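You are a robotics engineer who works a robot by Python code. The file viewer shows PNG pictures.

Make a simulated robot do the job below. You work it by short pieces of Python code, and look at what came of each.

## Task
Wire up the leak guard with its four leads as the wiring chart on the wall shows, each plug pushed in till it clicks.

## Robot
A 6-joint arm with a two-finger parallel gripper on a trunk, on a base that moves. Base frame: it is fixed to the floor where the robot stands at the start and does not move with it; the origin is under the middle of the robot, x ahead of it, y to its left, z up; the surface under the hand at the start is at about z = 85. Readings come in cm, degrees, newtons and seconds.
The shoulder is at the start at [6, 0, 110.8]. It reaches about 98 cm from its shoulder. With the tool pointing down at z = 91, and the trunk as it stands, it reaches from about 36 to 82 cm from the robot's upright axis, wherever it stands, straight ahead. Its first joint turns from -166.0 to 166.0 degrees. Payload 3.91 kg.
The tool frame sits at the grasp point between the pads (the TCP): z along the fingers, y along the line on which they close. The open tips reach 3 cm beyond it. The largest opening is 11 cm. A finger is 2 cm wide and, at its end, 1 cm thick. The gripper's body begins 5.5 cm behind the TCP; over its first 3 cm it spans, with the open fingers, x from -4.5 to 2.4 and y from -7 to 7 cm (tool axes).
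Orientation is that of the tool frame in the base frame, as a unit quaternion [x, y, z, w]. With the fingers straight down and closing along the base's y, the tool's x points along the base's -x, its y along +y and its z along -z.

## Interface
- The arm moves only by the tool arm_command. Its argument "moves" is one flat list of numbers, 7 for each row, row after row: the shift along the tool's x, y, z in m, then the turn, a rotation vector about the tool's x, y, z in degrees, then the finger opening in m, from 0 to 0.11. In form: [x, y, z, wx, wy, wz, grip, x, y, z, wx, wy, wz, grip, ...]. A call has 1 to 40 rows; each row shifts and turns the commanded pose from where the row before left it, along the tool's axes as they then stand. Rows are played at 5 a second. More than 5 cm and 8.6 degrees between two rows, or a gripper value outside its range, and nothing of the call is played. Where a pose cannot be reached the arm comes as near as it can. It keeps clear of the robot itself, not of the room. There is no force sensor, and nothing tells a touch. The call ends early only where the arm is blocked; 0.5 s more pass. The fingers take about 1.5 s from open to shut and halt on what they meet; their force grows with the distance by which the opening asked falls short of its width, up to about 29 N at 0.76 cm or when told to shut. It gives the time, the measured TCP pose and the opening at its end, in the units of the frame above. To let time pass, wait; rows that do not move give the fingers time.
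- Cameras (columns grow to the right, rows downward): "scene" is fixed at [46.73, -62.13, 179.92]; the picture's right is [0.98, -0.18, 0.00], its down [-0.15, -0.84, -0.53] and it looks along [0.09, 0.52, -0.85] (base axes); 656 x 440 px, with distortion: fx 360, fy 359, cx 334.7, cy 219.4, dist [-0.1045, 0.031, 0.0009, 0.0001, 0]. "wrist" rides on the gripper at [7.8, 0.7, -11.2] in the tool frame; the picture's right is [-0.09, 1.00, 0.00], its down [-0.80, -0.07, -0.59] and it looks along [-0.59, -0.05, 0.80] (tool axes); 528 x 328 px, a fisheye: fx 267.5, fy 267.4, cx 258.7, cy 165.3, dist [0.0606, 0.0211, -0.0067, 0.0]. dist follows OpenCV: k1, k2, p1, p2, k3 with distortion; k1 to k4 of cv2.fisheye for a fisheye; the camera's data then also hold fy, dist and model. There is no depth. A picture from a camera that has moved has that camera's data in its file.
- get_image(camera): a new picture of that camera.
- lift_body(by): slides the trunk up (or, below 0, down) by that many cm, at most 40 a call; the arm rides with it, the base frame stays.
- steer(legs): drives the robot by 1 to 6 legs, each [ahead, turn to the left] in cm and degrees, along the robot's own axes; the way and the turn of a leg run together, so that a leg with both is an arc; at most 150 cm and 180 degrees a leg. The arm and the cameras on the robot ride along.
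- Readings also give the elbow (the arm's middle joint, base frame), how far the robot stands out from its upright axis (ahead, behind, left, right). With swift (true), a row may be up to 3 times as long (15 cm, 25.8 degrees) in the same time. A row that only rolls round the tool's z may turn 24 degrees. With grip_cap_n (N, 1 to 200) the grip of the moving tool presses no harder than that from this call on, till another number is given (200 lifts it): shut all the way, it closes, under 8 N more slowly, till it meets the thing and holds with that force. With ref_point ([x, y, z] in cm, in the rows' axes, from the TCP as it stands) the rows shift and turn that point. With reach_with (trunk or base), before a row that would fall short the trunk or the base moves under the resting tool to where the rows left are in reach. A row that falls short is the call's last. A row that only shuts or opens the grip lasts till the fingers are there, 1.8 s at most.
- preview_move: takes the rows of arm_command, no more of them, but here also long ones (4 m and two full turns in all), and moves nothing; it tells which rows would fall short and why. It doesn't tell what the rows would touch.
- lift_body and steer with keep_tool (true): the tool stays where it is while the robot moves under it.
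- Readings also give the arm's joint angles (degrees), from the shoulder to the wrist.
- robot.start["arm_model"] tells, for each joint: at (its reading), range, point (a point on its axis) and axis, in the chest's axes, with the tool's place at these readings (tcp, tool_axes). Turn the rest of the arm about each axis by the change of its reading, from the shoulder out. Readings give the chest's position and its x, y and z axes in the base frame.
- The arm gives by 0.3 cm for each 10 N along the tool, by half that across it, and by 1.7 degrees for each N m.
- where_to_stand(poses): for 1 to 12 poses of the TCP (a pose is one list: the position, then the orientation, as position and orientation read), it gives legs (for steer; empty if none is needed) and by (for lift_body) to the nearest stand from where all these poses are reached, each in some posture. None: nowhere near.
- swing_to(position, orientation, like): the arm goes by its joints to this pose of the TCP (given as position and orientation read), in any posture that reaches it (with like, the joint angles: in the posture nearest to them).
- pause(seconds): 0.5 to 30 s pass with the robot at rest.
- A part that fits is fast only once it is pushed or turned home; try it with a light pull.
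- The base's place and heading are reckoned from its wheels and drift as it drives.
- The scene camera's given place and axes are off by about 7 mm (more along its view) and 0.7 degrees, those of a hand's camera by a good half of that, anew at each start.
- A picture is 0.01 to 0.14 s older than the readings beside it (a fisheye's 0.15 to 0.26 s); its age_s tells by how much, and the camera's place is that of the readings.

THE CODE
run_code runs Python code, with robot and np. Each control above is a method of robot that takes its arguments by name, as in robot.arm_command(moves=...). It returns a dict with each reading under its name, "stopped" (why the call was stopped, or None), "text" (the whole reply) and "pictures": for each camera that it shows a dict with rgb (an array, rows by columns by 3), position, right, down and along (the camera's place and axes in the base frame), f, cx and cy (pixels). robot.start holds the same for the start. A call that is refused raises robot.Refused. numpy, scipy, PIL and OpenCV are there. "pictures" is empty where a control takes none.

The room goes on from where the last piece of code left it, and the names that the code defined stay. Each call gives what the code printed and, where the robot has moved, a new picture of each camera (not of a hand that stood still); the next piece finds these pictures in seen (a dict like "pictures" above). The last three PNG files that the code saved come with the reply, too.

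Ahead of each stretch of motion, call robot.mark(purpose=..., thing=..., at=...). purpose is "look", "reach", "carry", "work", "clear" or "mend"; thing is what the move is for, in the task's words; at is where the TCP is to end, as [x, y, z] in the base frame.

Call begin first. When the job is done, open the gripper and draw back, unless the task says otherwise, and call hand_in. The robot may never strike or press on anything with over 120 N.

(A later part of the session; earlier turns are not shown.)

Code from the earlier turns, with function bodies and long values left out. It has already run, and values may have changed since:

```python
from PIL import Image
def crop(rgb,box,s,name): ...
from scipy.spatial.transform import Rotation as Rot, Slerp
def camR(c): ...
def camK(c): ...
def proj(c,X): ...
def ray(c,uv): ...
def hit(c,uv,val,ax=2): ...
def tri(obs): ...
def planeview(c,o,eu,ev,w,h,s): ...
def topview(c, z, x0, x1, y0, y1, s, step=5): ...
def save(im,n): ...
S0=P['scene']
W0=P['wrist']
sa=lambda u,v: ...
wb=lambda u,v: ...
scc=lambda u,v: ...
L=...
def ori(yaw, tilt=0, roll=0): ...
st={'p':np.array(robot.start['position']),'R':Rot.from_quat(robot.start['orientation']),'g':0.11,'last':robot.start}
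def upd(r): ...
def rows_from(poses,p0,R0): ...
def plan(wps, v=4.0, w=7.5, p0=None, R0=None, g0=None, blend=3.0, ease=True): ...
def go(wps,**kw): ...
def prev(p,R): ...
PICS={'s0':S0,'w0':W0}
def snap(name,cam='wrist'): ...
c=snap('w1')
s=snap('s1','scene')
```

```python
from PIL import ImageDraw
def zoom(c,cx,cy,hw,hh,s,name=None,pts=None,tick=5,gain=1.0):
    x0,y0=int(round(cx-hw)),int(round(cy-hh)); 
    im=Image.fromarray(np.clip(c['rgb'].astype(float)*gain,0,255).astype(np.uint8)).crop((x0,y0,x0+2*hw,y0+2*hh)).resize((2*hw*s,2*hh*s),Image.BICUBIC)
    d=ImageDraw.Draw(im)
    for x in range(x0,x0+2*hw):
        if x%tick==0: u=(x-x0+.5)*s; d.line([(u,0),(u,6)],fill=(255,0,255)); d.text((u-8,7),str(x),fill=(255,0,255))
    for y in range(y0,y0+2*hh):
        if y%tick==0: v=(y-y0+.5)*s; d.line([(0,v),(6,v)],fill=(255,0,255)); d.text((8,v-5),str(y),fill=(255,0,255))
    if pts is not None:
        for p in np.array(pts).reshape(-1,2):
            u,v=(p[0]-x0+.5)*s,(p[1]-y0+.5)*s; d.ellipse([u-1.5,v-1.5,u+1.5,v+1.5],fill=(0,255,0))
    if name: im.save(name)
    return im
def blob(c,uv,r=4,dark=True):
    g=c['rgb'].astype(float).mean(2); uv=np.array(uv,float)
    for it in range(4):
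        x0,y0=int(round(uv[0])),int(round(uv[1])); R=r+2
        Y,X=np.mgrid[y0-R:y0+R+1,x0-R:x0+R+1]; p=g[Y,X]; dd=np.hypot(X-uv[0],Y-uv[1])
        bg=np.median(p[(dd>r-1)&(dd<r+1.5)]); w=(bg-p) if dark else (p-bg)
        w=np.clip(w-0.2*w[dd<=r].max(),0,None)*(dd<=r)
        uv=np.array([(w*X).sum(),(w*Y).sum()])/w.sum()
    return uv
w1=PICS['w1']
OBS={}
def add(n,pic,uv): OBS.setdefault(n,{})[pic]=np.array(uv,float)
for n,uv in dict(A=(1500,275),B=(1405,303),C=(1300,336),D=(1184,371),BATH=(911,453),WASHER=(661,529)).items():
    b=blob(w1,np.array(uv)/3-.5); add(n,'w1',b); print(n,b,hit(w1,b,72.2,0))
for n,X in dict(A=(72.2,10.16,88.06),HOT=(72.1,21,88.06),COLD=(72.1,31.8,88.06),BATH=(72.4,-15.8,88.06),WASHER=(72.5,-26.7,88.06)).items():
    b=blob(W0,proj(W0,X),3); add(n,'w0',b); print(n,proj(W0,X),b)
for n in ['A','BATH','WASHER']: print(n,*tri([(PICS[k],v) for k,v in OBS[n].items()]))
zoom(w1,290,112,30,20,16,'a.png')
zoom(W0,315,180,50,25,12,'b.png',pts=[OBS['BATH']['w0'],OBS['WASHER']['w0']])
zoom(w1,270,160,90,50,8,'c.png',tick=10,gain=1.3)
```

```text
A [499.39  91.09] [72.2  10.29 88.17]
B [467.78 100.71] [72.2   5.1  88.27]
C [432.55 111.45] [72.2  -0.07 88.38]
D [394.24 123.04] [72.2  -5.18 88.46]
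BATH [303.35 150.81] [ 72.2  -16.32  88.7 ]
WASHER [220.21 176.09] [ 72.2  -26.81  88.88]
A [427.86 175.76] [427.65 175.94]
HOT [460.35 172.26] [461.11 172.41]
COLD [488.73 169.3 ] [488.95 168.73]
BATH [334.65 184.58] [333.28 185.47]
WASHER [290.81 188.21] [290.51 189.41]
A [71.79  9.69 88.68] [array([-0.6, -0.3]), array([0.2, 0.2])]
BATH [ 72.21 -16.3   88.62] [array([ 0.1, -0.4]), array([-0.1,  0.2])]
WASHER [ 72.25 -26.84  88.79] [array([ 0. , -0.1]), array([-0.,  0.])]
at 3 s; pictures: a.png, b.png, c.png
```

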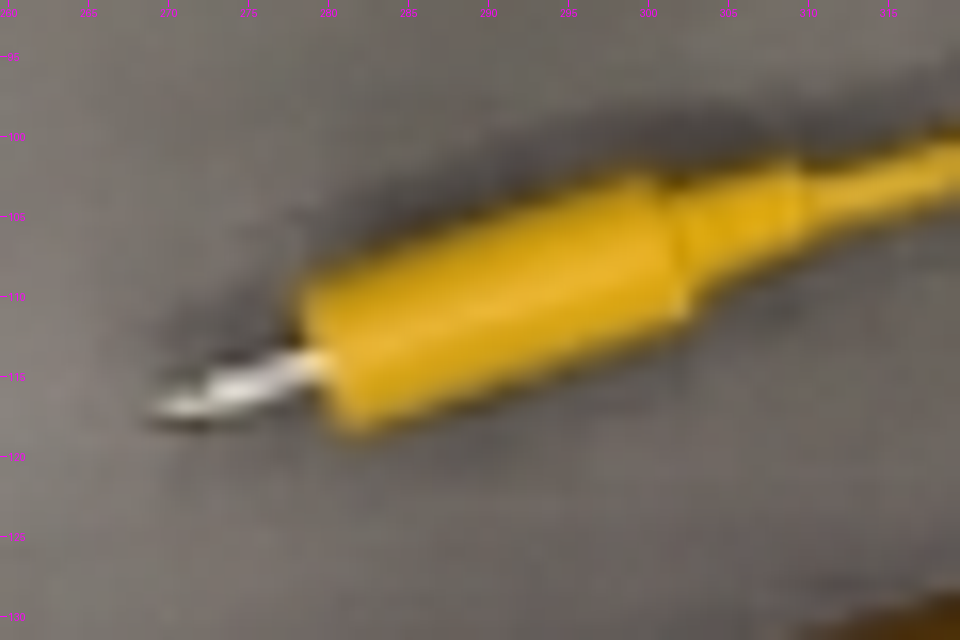

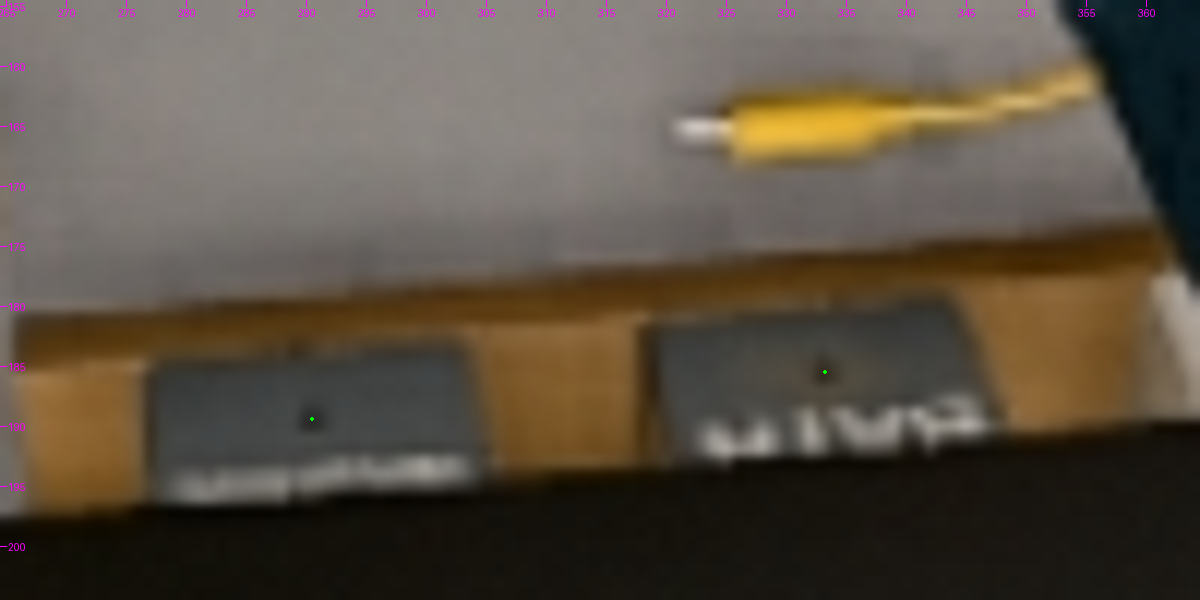

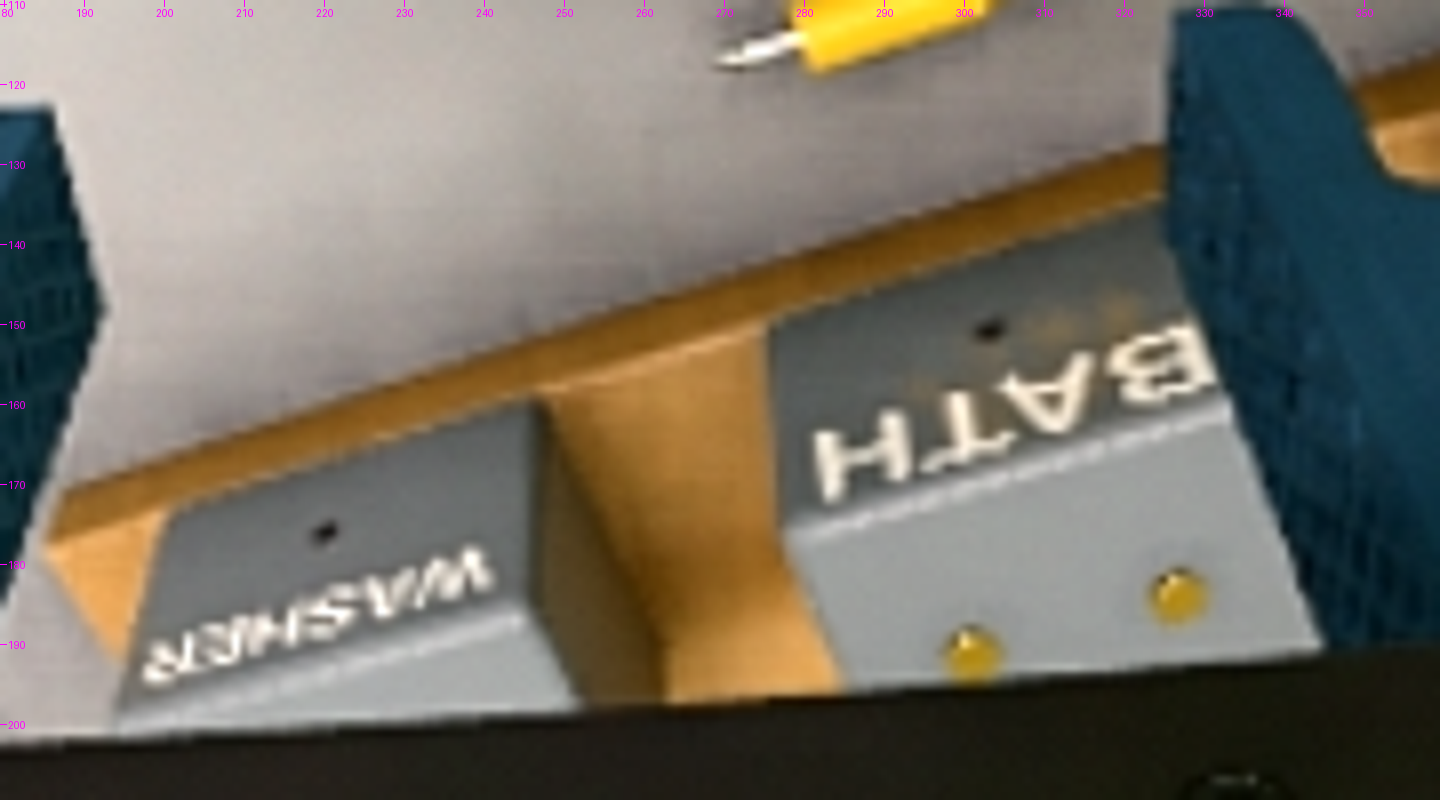

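```python
# nominal mount from the pictures' data
def mount(c,p,R): return R.inv().apply(c['position']-p), camR(c)@R.as_matrix()
W0['tcp']=np.array(robot.start['position']);W0['Rt']=Rot.from_quat(robot.start['orientation']);W0['gap']=10.98
np.set_printoptions(precision=4)
for k in ['w0','w1']:
    c=PICS[k]; print(mount(c,c['tcp'],c['Rt']))
np.set_printoptions(precision=2)
ims=[]
for k in ['w0','w1']:
    c=PICS[k]; g=c['gap']/2
    for sy in (-1,1):
        X=c['tcp']+c['Rt'].apply([[1,sy*g,3],[-1,sy*g,3],[1,sy*(g+1),3]]); uv=proj(c,X); print(k,sy,uv.tolist())
        ims.append(zoom(c,uv[:2,0].mean(),uv[:2,1].mean(),25,25,12,pts=uv,gain=1.8))
def tile(ims,nc,name):
    w=max(i.width for i in ims);h=max(i.height for i in ims);nr=-(-len(ims)//nc)
    T=Image.new('RGB',(w*nc,h*nr))
    for i,m in enumerate(ims): T.paste(m,((i%nc)*w,(i//nc)*h))
    T.save(name)
tile(ims,2,'a.png')
```

```text
(array([  7.7885,   0.7456, -11.11  ]), array([[-0.0899,  0.996 ,  0.0003],
       [-0.8009, -0.0721, -0.5944],
       [-0.592 , -0.0536,  0.8041]]))
(array([  7.7905,   0.8464, -11.2311]), array([[-0.0883,  0.9961,  0.0028],
       [-0.8016, -0.0694, -0.5938],
       [-0.5913, -0.0547,  0.8046]]))
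w0 -1 [[166.9902210400674, 124.33263562454283], [175.21139685728753, 151.44671911529346], [152.2132902352525, 126.08229954355292]]
w0 1 [[349.16885342583265, 109.52651747266489], [346.4048088176012, 138.43802802198405], [365.0687710964125, 108.82351962636774]]
w1 -1 [[185.40755594879056, 121.49506001982553], [192.56638928148178, 149.01492550970426], [170.07545565064078, 123.17535855278297]]
w1 1 [[327.1862440441922, 110.2135524232801], [325.71440079210817, 139.19208284895623], [343.5536286347697, 109.40294964168392]]
at 3 s; pictures: a.png
```

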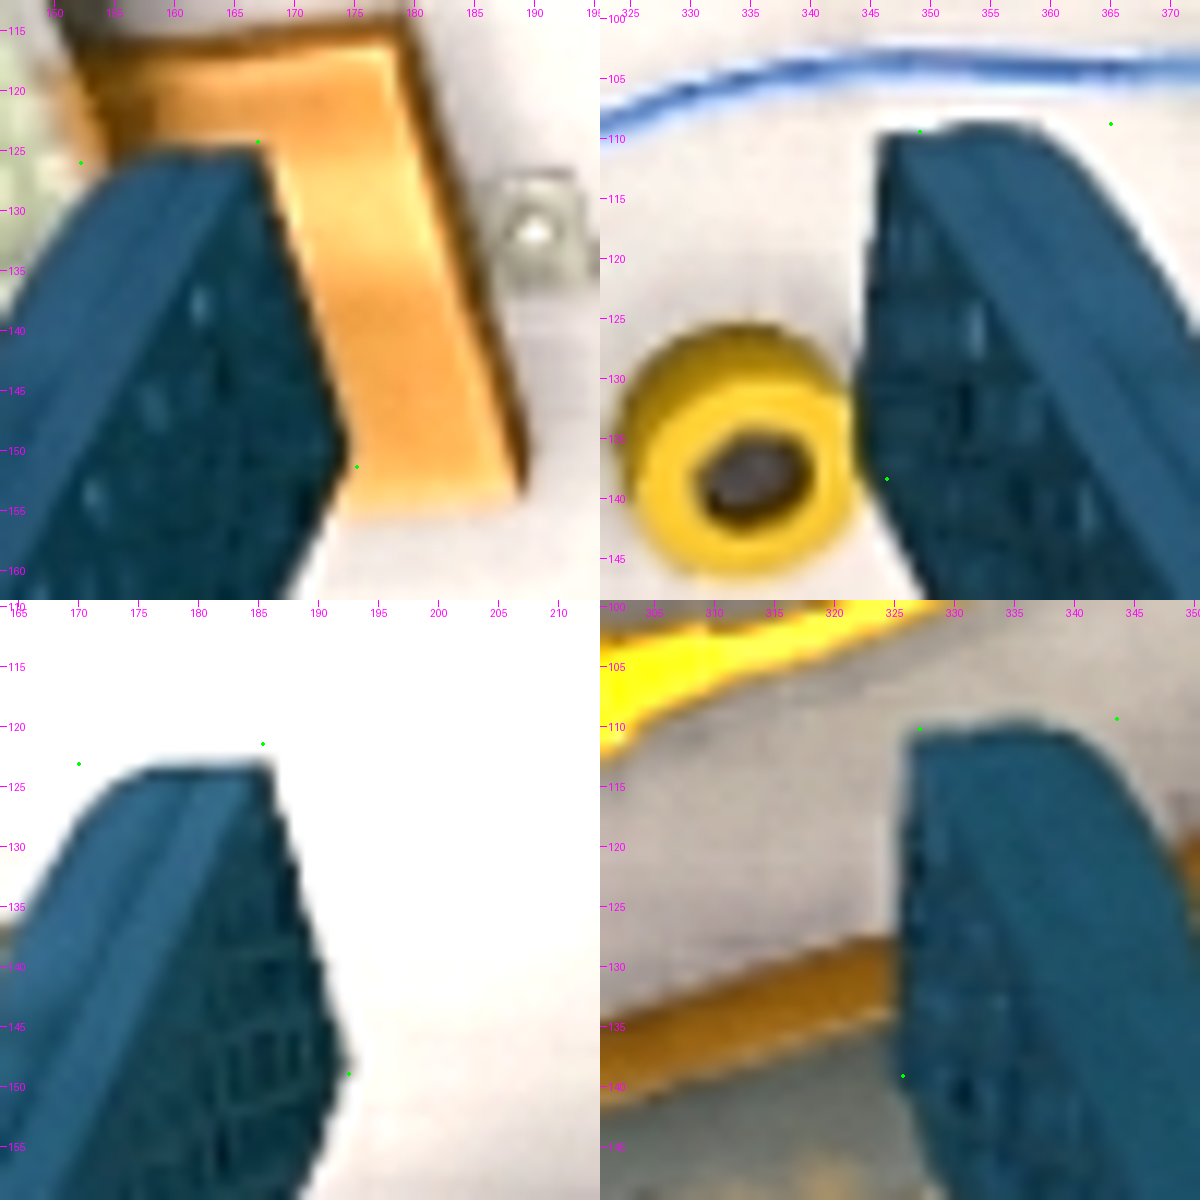

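```python
np.set_printoptions(precision=3)
RM=camR(W0)@ori(0).as_matrix()   # camera axes in tool axes
TM=np.array([7.78,0.73,-11.16])
def toolpose(c):
    R=Rot.from_matrix(camR(c).T@RM); return c['position']-R.apply(TM),R
for k in ['w0','w1']:
    p,R=toolpose(PICS[k]); print(k,p,PICS[k]['tcp'],np.degrees((R*PICS[k]['Rt'].inv()).as_rotvec()))
Rc=ori(0)*W0['Rt'].inv()*ori(-15); p0,_=toolpose(W0)
pc=p0+(ori(0)*W0['Rt'].inv()).apply(np.array([62,-18,103])-W0['tcp'])
p,R=toolpose(w1); print('cmd',pc,'cam-derived',p,np.degrees((R*Rc.inv()).as_rotvec()))
print(seen['wrist']['position'],w1['position'],seen['wrist']['right'],w1['right'])
print(np.abs(seen['wrist']['rgb'].astype(int)-w1['rgb']).mean())
print(st['last']['text'])
```

```text
w0 [ 36.67 -31.44 125.78] [ 36.68 -31.44 125.83] [ 0.     0.    -0.115]
w1 [ 62.02  -18.112 103.125] [ 62.02 -18.2  103.06] [-0.12   0.094 -0.027]
cmd [ 62.017 -18.051 102.95 ] cam-derived [ 62.02  -18.112 103.125] [0.008 0.193 0.156]
[ 54.73 -15.4  114.31] [ 54.73 -15.4  114.31] [ 0.342  0.94  -0.001] [ 0.342  0.94  -0.001]
7.984530903547672
time_s: 2.9
position: [62.02, -18.2, 103.06]
orientation: [0.13, 0.992, 0.001, -0.001]
finger_gap: 8.5
joint angles: [17.9, 35.4, 0.0, 88.8, -0.1, 56.0, -2.9]
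elbow: [30.9, -8.23, 141.13]
joints allow a turn about the tool's z of: [170.0, -170.0]
trunk travel left (down, up): [-53.3, 7.7]
robot x, y, heading: [-0.08, 0.24, -0.0]
stands out: [67.5, 26.0, 26.3, 26.3]
chest position: [-0.0, -0.08, 110.74]
chest axes: [[1.0, 0.0, -0.0001], [0.0, 1.0, 0.0001], [0.0001, -0.0001, 1.0]]
at 3 s; pictures: none, as the robot has not moved
```

```python
for n,a,b in [('front',(325.4,165.2),(280.0,114.0)),('rear',(336.3,164.7),(301.3,106.8)),('tip',(320.6,165.2),(269,116.8)),('board corner top',(265.6,185.3),(185,177.5)),('washer BLF',(303.2,182.8),(247,159.5)),('washer BRF',(277,184.5),(200,173))]:
    print(n,*tri([(W0,np.array(a)),(w1,np.array(b))]))
for n,uv in [('bath top',(305,170)),('bath base',(303,141.8)),('washer top',(220,193.5)),('washer base',(224,166.3)),('guard TRF',(1180/3,520/3)),('guard BRF',(1085/3,375/3))]:
    print(n,hit(w1,np.array(uv,float),72.25,0))
print('board bottom',hit(w1,np.array([270.,144.5]),84.5),'top',hit(w1,np.array([270.,151.3]),86))
for uv in [(301,191),(326.5,184)]: print(hit(w1,np.array(uv,float),75.2,0))
print(hit(w1,np.array([268.8,44.5]),86.5),hit(w1,np.array([246.5,44.5]),86.5))
```

```text
front [ 68.653 -17.762  84.879] [array([-0. ,  0.1]), array([ 0.1, -0.2])]
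rear [ 68.444 -15.077  85.231] [array([ 0., -0.]), array([-0. ,  0.1])]
tip [ 68.377 -19.066  85.174] [array([-0.2,  0.3]), array([ 0.2, -0.6])]
board corner top [ 72.696 -32.849  86.077] [array([ 0., -0.]), array([-0. ,  0.1])]
washer BLF [ 72.474 -23.47   86.495] [array([-0.1,  0.2]), array([ 0. , -0.5])]
washer BRF [ 72.155 -30.018  86.813] [array([-0.1,  0.3]), array([ 0. , -0.5])]
bath top [ 72.25  -16.633  92.142]
bath base [ 72.25  -16.102  86.741]
washer top [ 72.25  -26.447  92.118]
washer base [ 72.25  -26.541  86.921]
guard TRF [72.25  -8.632 96.273]
guard BRF [72.25  -8.707 86.842]
board bottom [ 72.612 -20.373  84.5  ] top [ 72.672 -20.447  86.   ]
[ 75.2   -17.797  91.897]
[ 75.2   -14.821  91.904]
[ 60.016 -16.276  86.5  ] [ 59.243 -18.393  86.5  ]
at 3 s; pictures: none, as the robot has not moved
```

```python
F=hit(w1,np.array([280.0,114.0]),85.05);B=hit(w1,np.array([301.3,106.8]),85.05); d=(F-B)/np.linalg.norm(F-B)
yaw=np.degrees(np.arctan2(d[1],d[0])); G=F-1.7*d; print(F,B,yaw,G)
# from here on the commanded pose is tracked
st['cp']=pc.copy(); st['cR']=Rc
def go(wps,**kw):
    extra={k:kw.pop(k) for k in list(kw) if k in('grip_cap_n',)}; hold=kw.pop('hold',0)
    poses=plan(wps,p0=st['cp'],R0=st['cR'],**kw); poses+= [poses[-1]]*hold
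    return play(poses,**extra)
def play(poses,**extra):
    assert len(poses)<=40,len(poses)
    r=robot.arm_command(moves=rows_from(poses,st['cp'],st['cR']),**extra); upd(r); st['g']=poses[-1][2]
    st['cp']=np.array(poses[-1][0],float); st['cR']=poses[-1][1]
    print('t',r['time_s'],'pos',r['position'],'err',st['p']-st['cp'],'ang err',np.round(np.degrees((st['R']*st['cR'].inv()).as_rotvec()),2),'gap',r['finger_gap'],'J',r['joint angles'])
    if r.get('stopped'): print(r['text'])
    return r
def snap(name,cam='wrist',n=1):
    cs=[robot.get_image(camera=cam)['pictures'][cam] for i in range(n)]; c=cs[-1]
    if n>1: c['rgb']=np.mean([x['rgb'].astype(float) for x in cs],0).round().astype(np.uint8)
    c['tcp']=st['p'].copy(); c['Rt']=st['R']; c['gap']=st['last']['finger_gap']; c['cp']=st['cp'].copy(); c['cR']=st['cR']; PICS[name]=c
    if cam=='wrist':
        p,R=toolpose(c); print(name,'cam-cmd',p-st['cp'],np.round(np.degrees((R*st['cR'].inv()).as_rotvec()),2),'cam-read',p-st['p'])
    return c
r=go([((G[0]-1.0,G[1],98),ori(yaw+8),0.035),((G[0],G[1],92),ori(yaw),0.027)],w=12 if False else 8)
c=snap('w2')
crop(c['rgb'],(0,0,528,240),3,'a.png')
```

```text
[ 68.59  -17.761  85.05 ] [ 68.52  -15.067  85.05 ] -88.52111782098247 [ 68.546 -16.061  85.05 ]
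t 6.1 pos [68.5, -16.09, 92.09] err [-0.046 -0.029  0.09 ] ang err [-0.    0.32 -0.18] gap 2.74 J [14.3, 51.0, 0.0, 78.1, -0.2, 51.1, 74.5]
w2 cam-cmd [-0.036  0.272  0.039] [-0.13  0.19 -0.18] cam-read [ 0.009  0.301 -0.051]
at 6 s; pictures: scene, wrist, a.png
```

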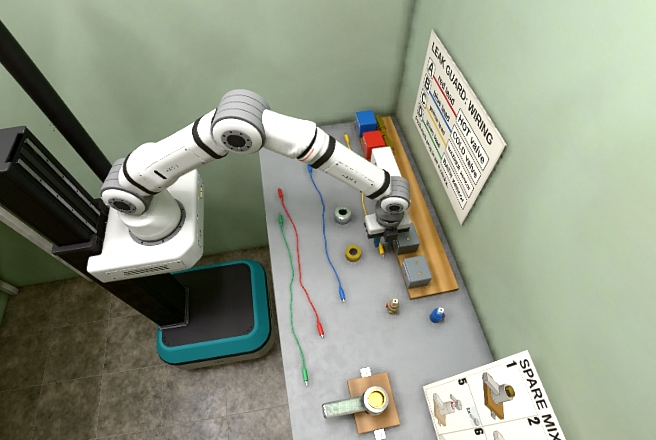

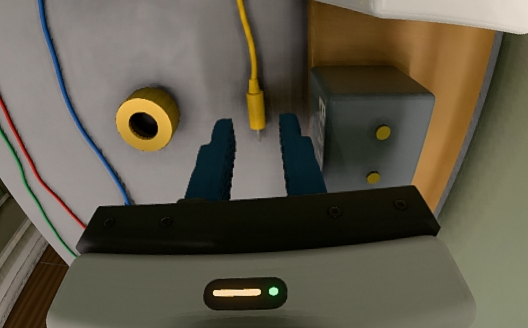

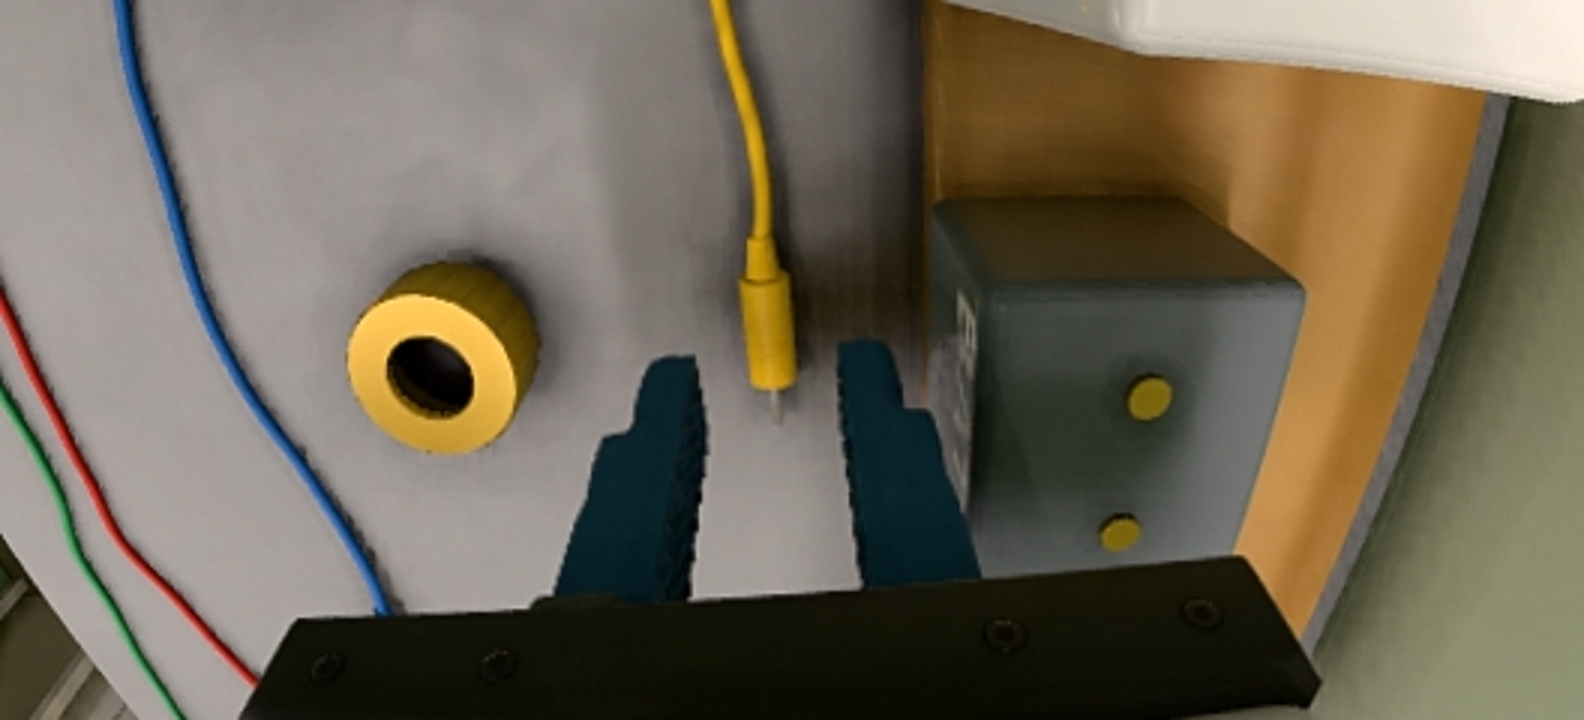

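```python
w2=PICS['w2']
def colblob(c,uv,r,fn,frac=0.5):
    rgb=c['rgb'].astype(float); f=fn(rgb); uv=np.array(uv,float)
    for it in range(4):
        x0,y0=int(round(uv[0])),int(round(uv[1])); R=int(r+2)
        Y,X=np.mgrid[y0-R:y0+R+1,x0-R:x0+R+1]; p=f[Y,X]; dd=np.hypot(X-uv[0],Y-uv[1])
        bg=np.median(p[(dd>r-1)&(dd<r+1.5)]); hi=np.percentile(p[dd<r*0.4],50)
        w=np.clip(((p-bg)/(hi-bg)-0.25)*2,0,1)*(dd<=r); uv=np.array([(w*X).sum(),(w*Y).sum()])/w.sum()
    return uv
yel=lambda a:(a[...,0]+a[...,1])/2-a[...,2]
add('scr1','w1',colblob(w1,(326.5,184),6,yel));add('scr2','w1',colblob(w1,(301,191),5,yel))
add('scr1','w2',colblob(w2,(383,132),11,yel));add('scr2','w2',colblob(w2,(373,177),10,yel))
print(OBS['scr1'],OBS['scr2'])
tile([zoom(w2,256,108,25,37,12,gain=1.5),zoom(w2,146,120,37,37,12),zoom(w1,269,45,37,37,12),zoom(W0,334,136,20,20,20)],2,'a.png')
zoom(w2,370,85,75,35,10,'b.png',gain=1.8)
zoom(w2,256,135,45,35,14,'c.png',gain=1.8)
```

```text
{'w1': array([326.845, 184.37 ]), 'w2': array([382.72 , 132.399])} {'w1': array([301.157, 191.822]), 'w2': array([372.924, 177.687])}
at 6 s; pictures: a.png, b.png, c.png
```

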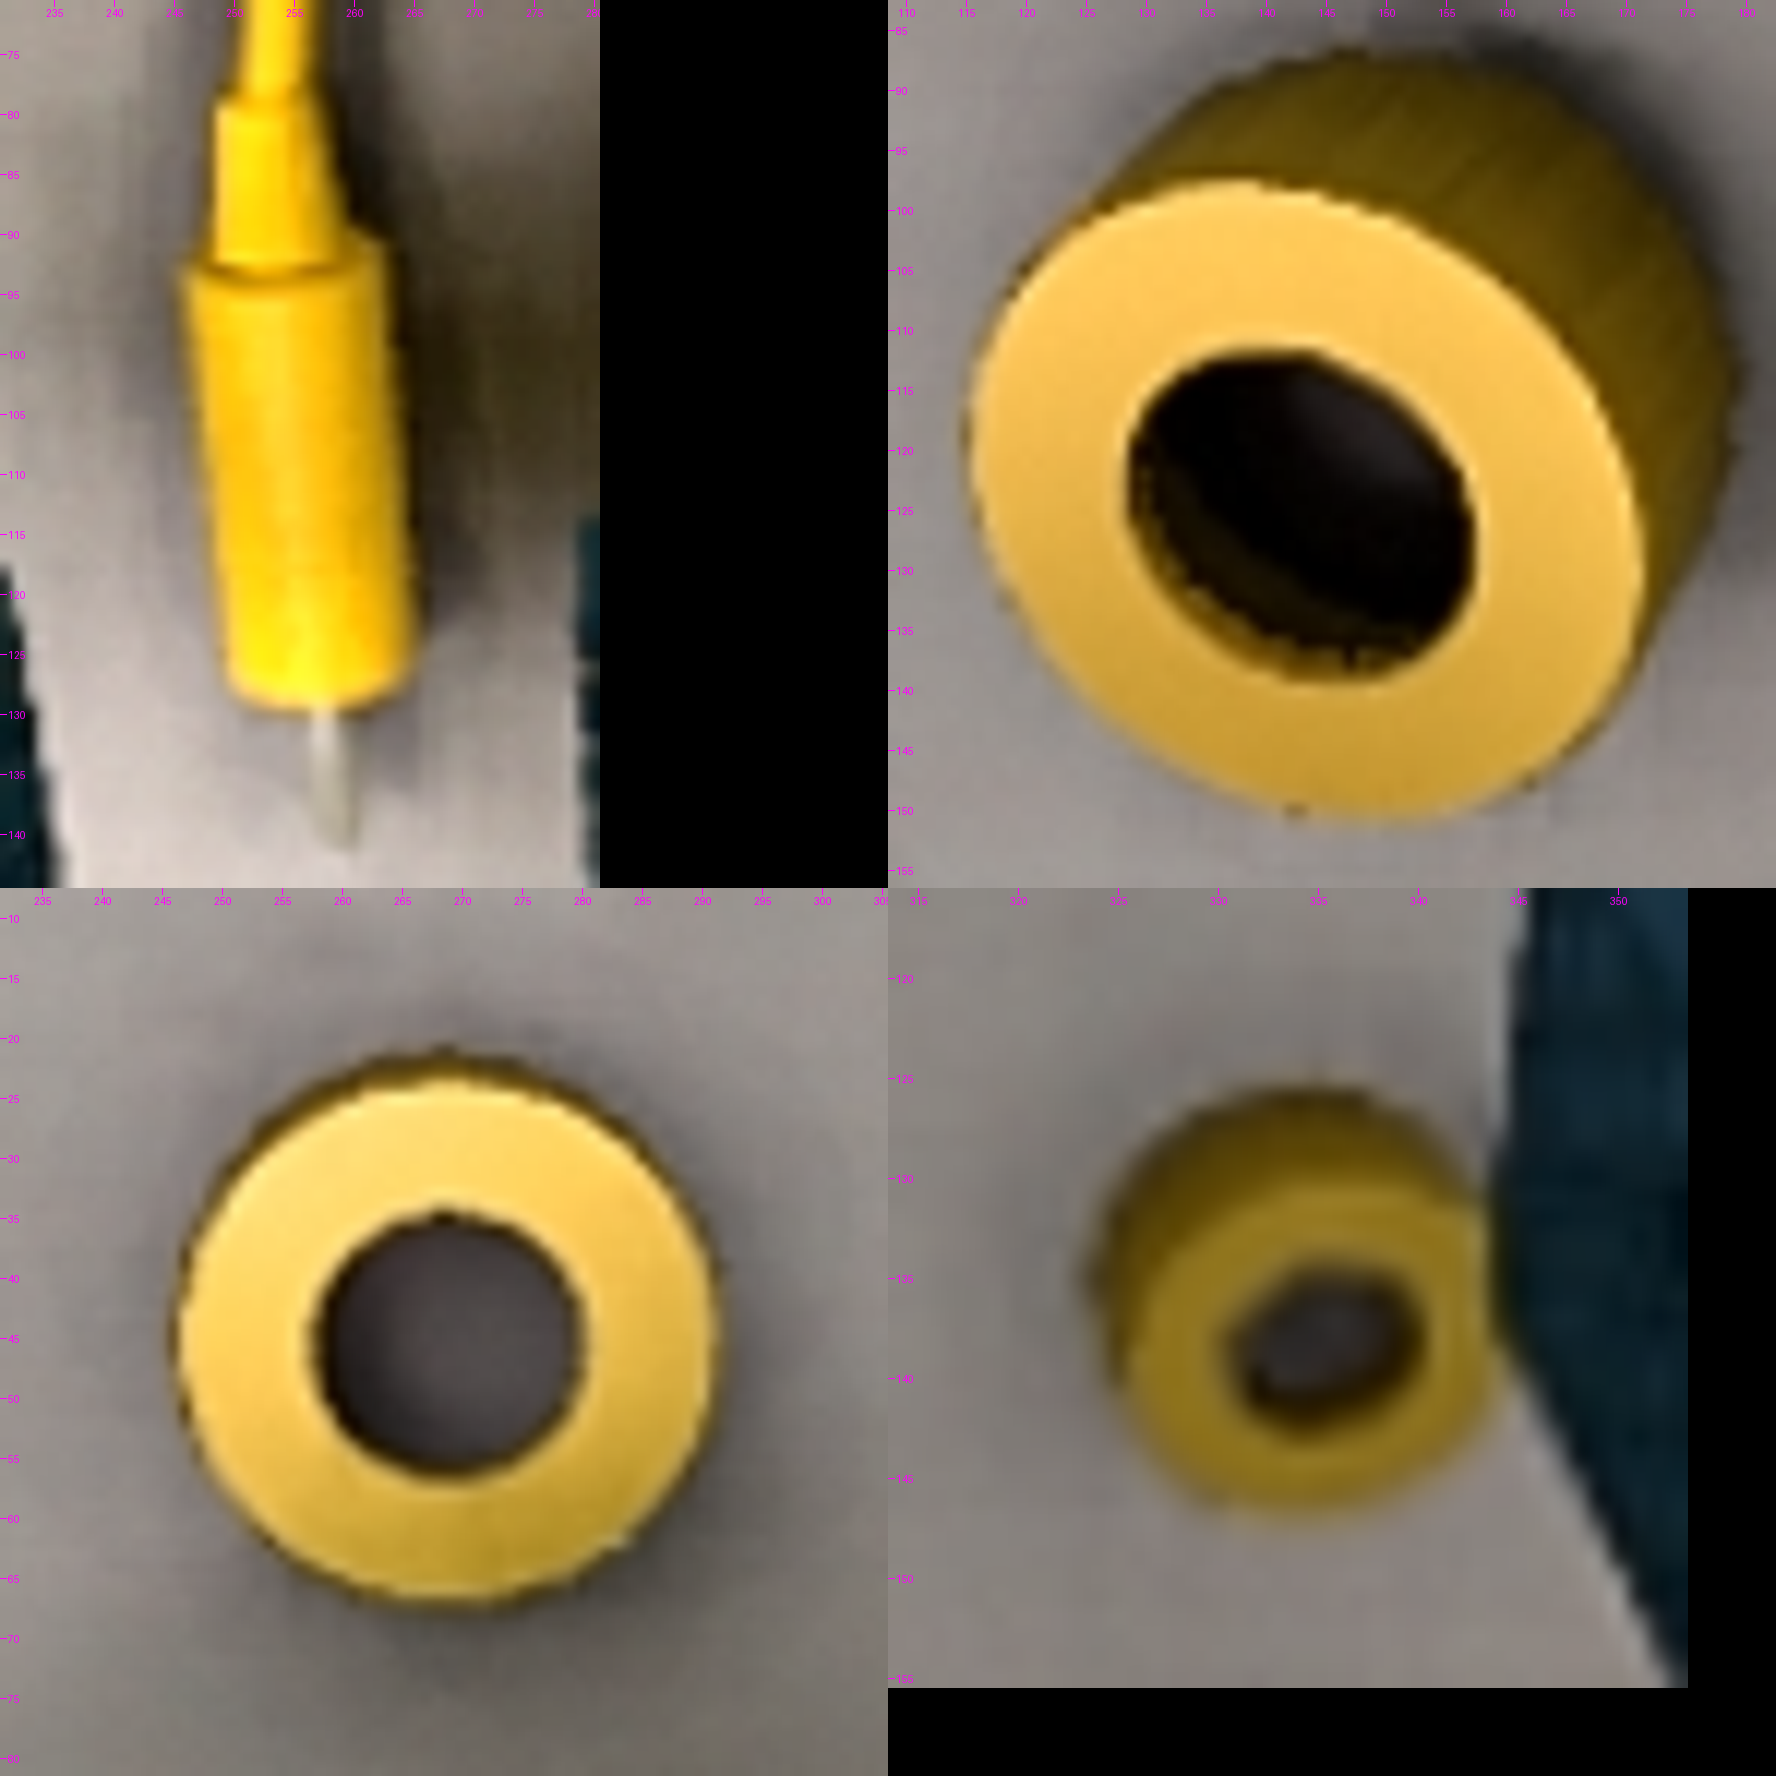

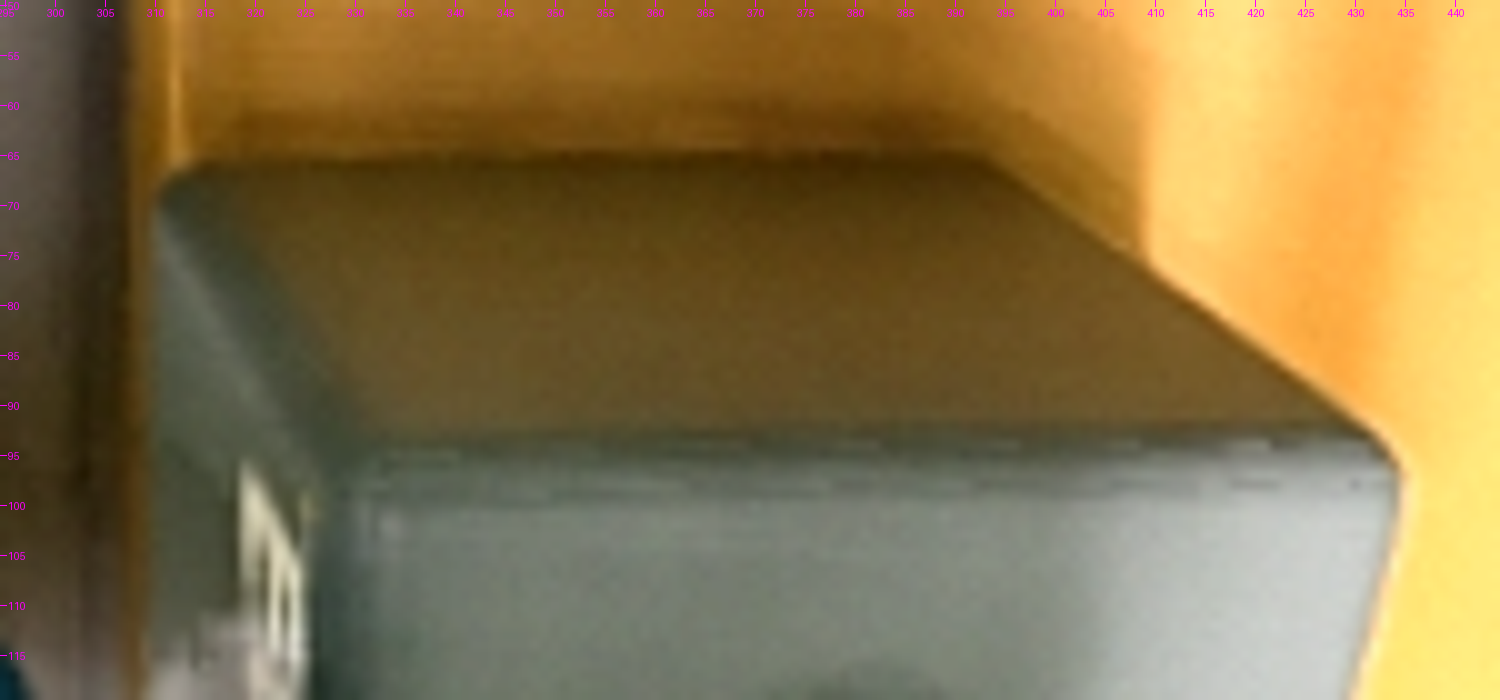

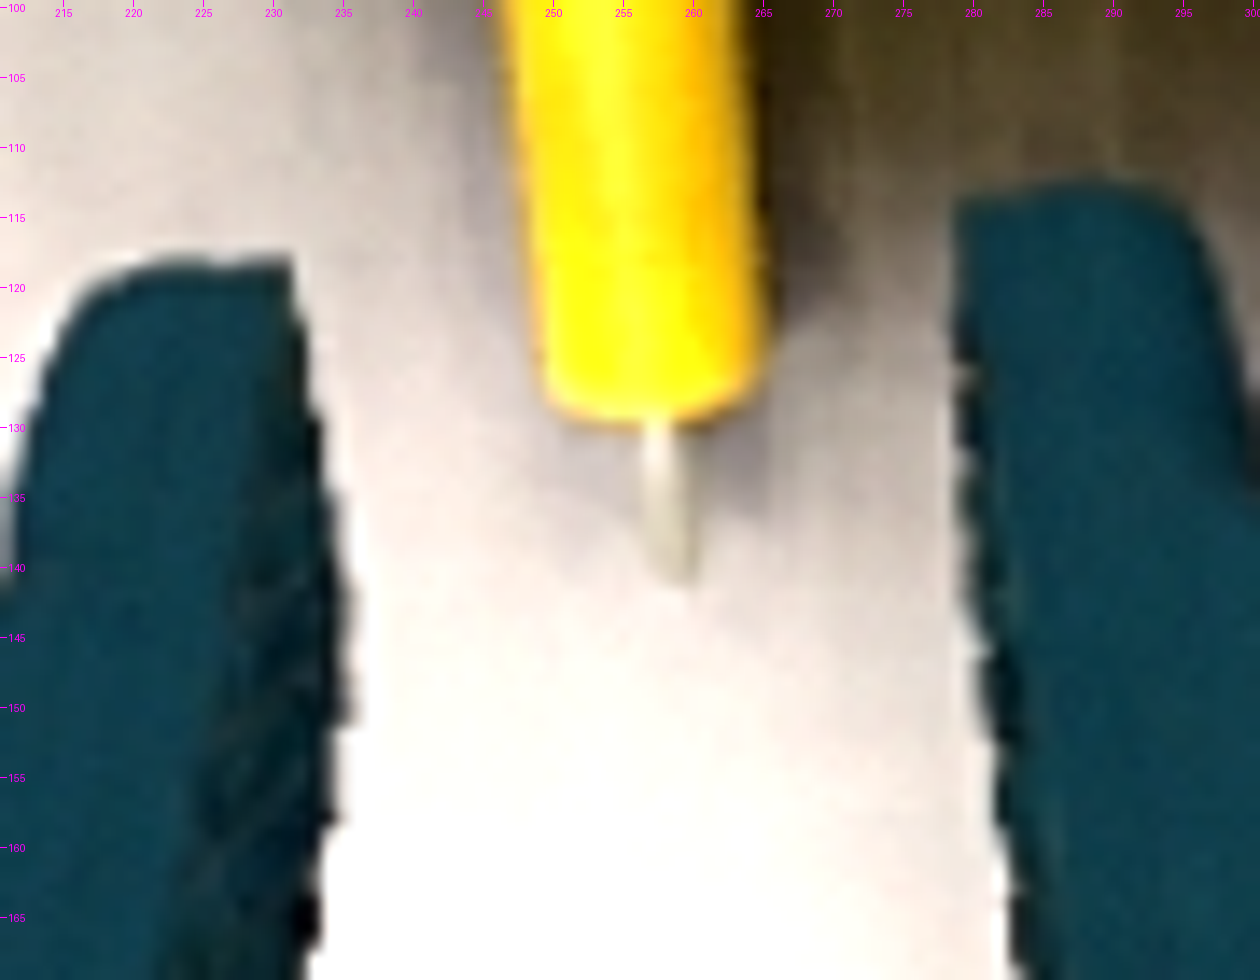

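```python
from scipy.optimize import least_squares
add('nut','w2',(143,125.3));add('nut','w1',(268.8,45.6));add('nut','w0',(335.3,138.5))
add('yF','w2',(257.3,126.3));add('yF','w1',(280.0,114.0));add('yF','w0',(325.4,165.2))
add('yB','w2',(254.8,91.7));add('yB','w1',(301.3,106.8));add('yB','w0',(336.3,164.7))
add('yS','w2',(252.6,78.5));add('yS','w1',(309.7,104.5))
add('washBLF','w0',(303.2,182.8));add('washBLF','w1',(247,159.5));add('washBRF','w0',(277,184.5));add('washBRF','w1',(200,173))
FING=[(8.5,-1,1,(186.2,122.8)),(8.5,-1,-1,(192.7,148.5)),(8.5,1,1,(326.0,110.3)),(8.5,1,-1,(325.3,139)),(2.72,-1,1,(231.4,117.7)),(2.72,1,1,(278.5,113.7))]
W0['cp']=np.array([36.67,-31.44,125.80]);W0['cR']=ori(0);w1['cp']=pc;w1['cR']=Rc
SIG={'yF':0.6,'yB':0.6,'yS':0.8,'washBLF':0.7,'washBRF':0.7}
SOCK=['COLD','HOT','A','B','C','D','BATH','WASHER']
SY0=dict(COLD=31.8,HOT=21,A=10.2,B=5.1,C=0,D=-5.2,BATH=-16.3,WASHER=-26.8)
def mkcam(c,p,R,m):
    Rm=Rot.from_rotvec(m[3:6],degrees=True).as_matrix()@RM
    A=Rm@R.as_matrix().T
    return dict(c,position=p+R.apply(TM+m[:3]),right=A[0],down=A[1],along=A[2])
def prior_pose(c,mode):
    if mode=='cam': return toolpose(c)
    if mode=='cmd': return c['cp'],c['cR']
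    if mode=='read': return c['tcp'],c['Rt']
    p,R=toolpose(c)
    return (c['cp']+c['tcp'])/2, Rot.concatenate([c['Rt'],R]).mean()
CAL={}
def BA(mode='mix',sp=0.06,sr=0.1,verbose=True):
    pics=sorted({k for n in OBS for k in OBS[n]}); names=[n for n in OBS if n not in SOCK and len(OBS[n])>1]
    pp={k:prior_pose(PICS[k],mode) for k in pics}
    X0=[tri([(PICS[k],v) for k,v in OBS[n].items()])[0] for n in names]
    x0=np.r_[np.zeros(6),np.zeros(6*len(pics)),72.2,0,88.7,[SY0[s] for s in SOCK],np.zeros(16),np.ravel(X0)]
    def unpack(x):
        m=x[:6]; d=x[6:6+6*len(pics)].reshape(-1,6); o=6+6*len(pics); s=x[o:o+27]
        pts={n:x[o+27+3*i:o+30+3*i] for i,n in enumerate(names)}
        for i,n in enumerate(SOCK): pts[n]=np.array([s[0]+s[1]*s[3+i]+s[11+i],s[3+i],s[2]+s[19+i]])
        poses={k:(pp[k][0]+d[i,:3],Rot.from_rotvec(d[i,3:],degrees=True)*pp[k][1]) for i,k in enumerate(pics)}
        cams={k:mkcam(PICS[k],*poses[k],m) for k in pics}
        return m,d,s,pts,cams,poses
    def res(x,show=False):
        m,d,s,pts,cams,_=unpack(x); r=[m[:3]/0.25,m[3:]/0.3,(d[:,:3]/sp).ravel(),(d[:,3:]/sr).ravel(),s[11:27]/0.02]
        for k in pics:
            ns=[n for n in pts if k in OBS.get(n,{})]
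            if not ns: continue
            e=proj(cams[k],np.array([pts[n] for n in ns]))-np.array([OBS[n][k] for n in ns]); r.append((e/np.array([SIG.get(n,0.3) for n in ns])[:,None]).ravel())
            if show: print(k,' '.join('%s(%.1f,%.1f)'%(n,*q) for n,q in zip(ns,e)))
        ct=mkcam(W0,np.zeros(3),Rot.identity(),m)
        e=proj(ct,np.array([[sx*0.97,sy*g/2,3] for g,sy,sx,uv in FING]))-np.array([f[3] for f in FING]); r.append((e/0.8).ravel())
        if show: print('fing',np.round(e,1).tolist())
        return np.concatenate(r)
    o=least_squares(res,x0,loss='soft_l1',f_scale=2); m,d,s,pts,cams,poses=unpack(o.x)
    cov=np.linalg.pinv(o.jac.T@o.jac); sd=np.sqrt(np.diag(cov))
    print(mode,'cost',round(o.cost,1),'mount',m,'sd',sd[:6]); k0=6+6*len(pics); print(' sock line',s[:3],'sd',sd[k0:k0+3])
    if verbose:
        res(o.x,True)
        for n in pts: print(' ',n,pts[n],end=';')
        print(); print({k:np.round(d[i],2).tolist() for i,k in enumerate(pics)})
    CAL.update(m=m,pts=pts,cams=cams,poses=poses,s=s)
for mode in ['cam','cmd','read']: BA(mode,verbose=False); print(CAL['pts']['yF'],CAL['pts']['yB'])
BA('mix')
```

```text
cam cost 5.9 mount [ 0.065  0.076 -0.157 -0.064 -0.079 -0.082] sd [0.062 0.051 0.08  0.154 0.144 0.209]
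 sock line [71.843 -0.012 88.874] sd [0.151 0.005 0.18 ]
[ 68.423 -17.591  85.307] [ 68.438 -14.855  85.158]
cmd cost 5.9 mount [ 0.085  0.118 -0.172 -0.023  0.103 -0.093] sd [0.061 0.051 0.079 0.152 0.145 0.209]
 sock line [71.946 -0.011 88.772] sd [0.15  0.005 0.175]
[ 68.443 -17.719  85.312] [ 68.457 -14.989  85.176]
read cost 5.0 mount [ 0.086  0.126 -0.161  0.006  0.12  -0.119] sd [0.061 0.051 0.079 0.152 0.144 0.21 ]
 sock line [71.832 -0.012 88.956] sd [0.15  0.005 0.176]
[ 68.371 -17.745  85.492] [ 68.391 -15.029  85.347]
mix cost 4.6 mount [ 0.085  0.121 -0.16   0.001  0.107 -0.091] sd [0.061 0.051 0.079 0.152 0.143 0.208]
 sock line [71.852 -0.013 88.869] sd [0.149 0.005 0.175]
w0 nut(-0.1,0.0) yF(0.2,0.2) yB(-0.0,-0.4) washBLF(-0.0,0.1) washBRF(-0.0,0.2) COLD(0.0,0.2) HOT(-0.0,-0.2) A(0.0,0.1) BATH(-0.0,0.0) WASHER(0.0,-0.2)
w1 scr1(-0.0,0.1) scr2(0.0,-0.2) nut(-0.0,0.1) yF(-0.3,0.1) yB(0.1,0.1) yS(0.1,-0.2) washBLF(0.0,-0.1) washBRF(0.0,-0.1) A(-0.0,-0.0) B(-0.0,-0.0) C(-0.0,-0.0) D(0.0,0.0) BATH(0.0,-0.0) WASHER(0.0,0.1)
w2 scr1(-0.0,-0.0) scr2(0.1,0.1) nut(-0.1,-0.1) yF(-0.1,-0.2) yB(0.0,0.1) yS(0.1,0.1)
fing [[-0.4, -0.5], [0.1, 0.3], [0.5, 0.5], [-0.2, -0.3], [0.9, -0.0], [-0.4, 0.2]]
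  scr1 [ 75.008 -14.761  92.178];  scr2 [ 75.044 -17.735  92.156];  nut [ 60.049 -16.251  86.706];  yF [ 68.387 -17.728  85.417];  yB [ 68.405 -15.009  85.271];  yS [ 68.339 -13.973  85.405];  washBLF [ 72.4   -23.42   86.651];  washBRF [ 72.108 -29.972  86.921];  COLD [71.46  31.092 88.867];  HOT [71.595 20.665 88.87 ];  A [71.731  9.662 88.868];  B [71.794  4.685 88.869];  C [71.857 -0.308 88.869];  D [71.918 -5.286 88.868];  BATH [ 72.056 -16.271  88.868];  WASHER [ 72.187 -26.786  88.868];
{'w0': [-0.0, 0.0, -0.0, 0.04, 0.0, -0.03], 'w1': [0.0, -0.03, -0.02, -0.06, 0.01, 0.04], 'w2': [-0.0, 0.03, 0.02, 0.01, -0.0, -0.02]}
at 6 s; pictures: none, as the robot has not moved
```

```python
G=np.array([68.42,-16.03,87.8])
r=go([(G,ori(-89.8),0.026)],v=2.0)
r=play([(G,ori(-89.8),0.0)])
c=snap('w3',n=3)
zoom(c,256,125,60,50,10,'a.png',gain=1.5)
```

```text
t 7.4 pos [68.26, -16.02, 87.95] err [-0.16  0.01  0.15] ang err [0.   0.   0.12] gap 2.58 J [14.4, 54.3, 0.0, 78.9, -0.1, 46.7, 75.3]
t 8.2 pos [68.23, -16.03, 87.95] err [-0.19  0.    0.15] ang err [0.   0.   0.12] gap 1.11 J [14.5, 54.3, 0.0, 78.8, -0.1, 46.8, 75.2]
w3 cam-cmd [-0.399  0.015  0.066] [-0.05 -0.02  0.23] cam-read [-0.209  0.015 -0.084]
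at 8 s; pictures: scene, wrist, a.png
```

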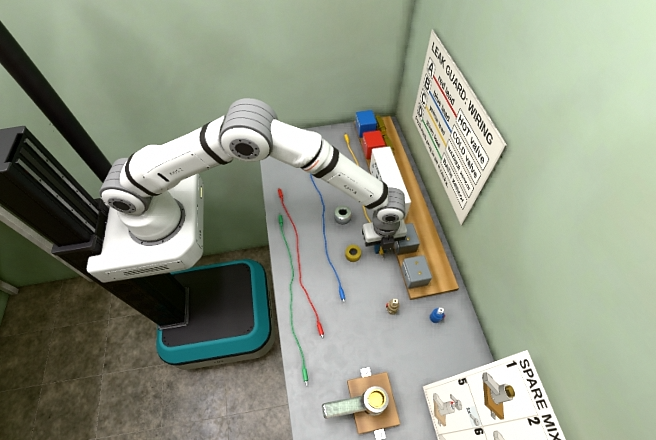

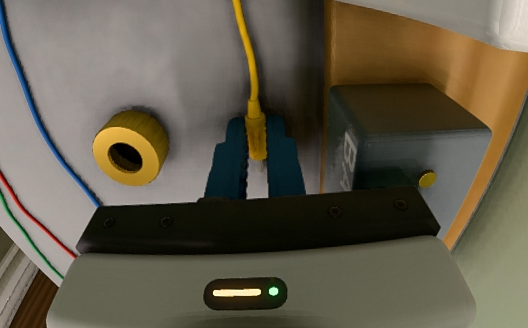

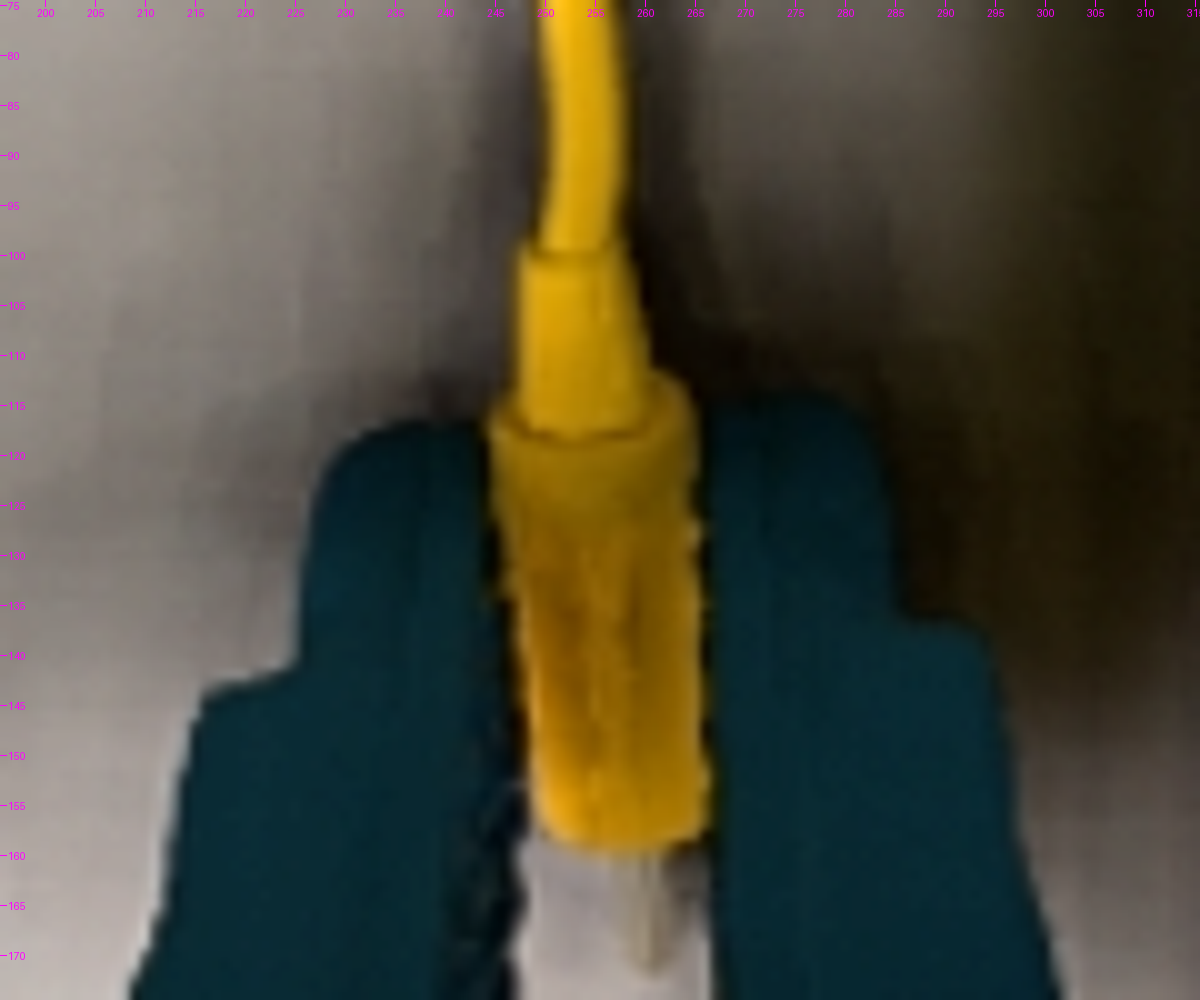

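```python
robot.mark(purpose='carry',thing='yellow lead plug to WASHER sensor socket',at=[67.9,-26.8,91.5])
r=go([((68.0,-16.6,91.6),ori(-85),0),((66.6,-24.5,92.2),ori(-18),0),((67.9,-26.8,91.5),ori(0.5),0)],v=3,w=7.5,blend=2)
c=snap('w4',n=3)
zoom(c,256,150,60,55,10,'a.png',gain=1.5)
```

```text
t 11.8 pos [67.84, -27.01, 91.53] err [-0.06 -0.21  0.03] ang err [-0.    0.11  0.19] gap 1.11 J [23.5, 55.5, 0.0, 69.8, 0.0, 54.8, -24.1]
w4 cam-cmd [-0.056 -0.069  0.098] [0.03 0.01 0.06] cam-read [0.004 0.141 0.068]
at 12 s; pictures: scene, wrist, a.png
```

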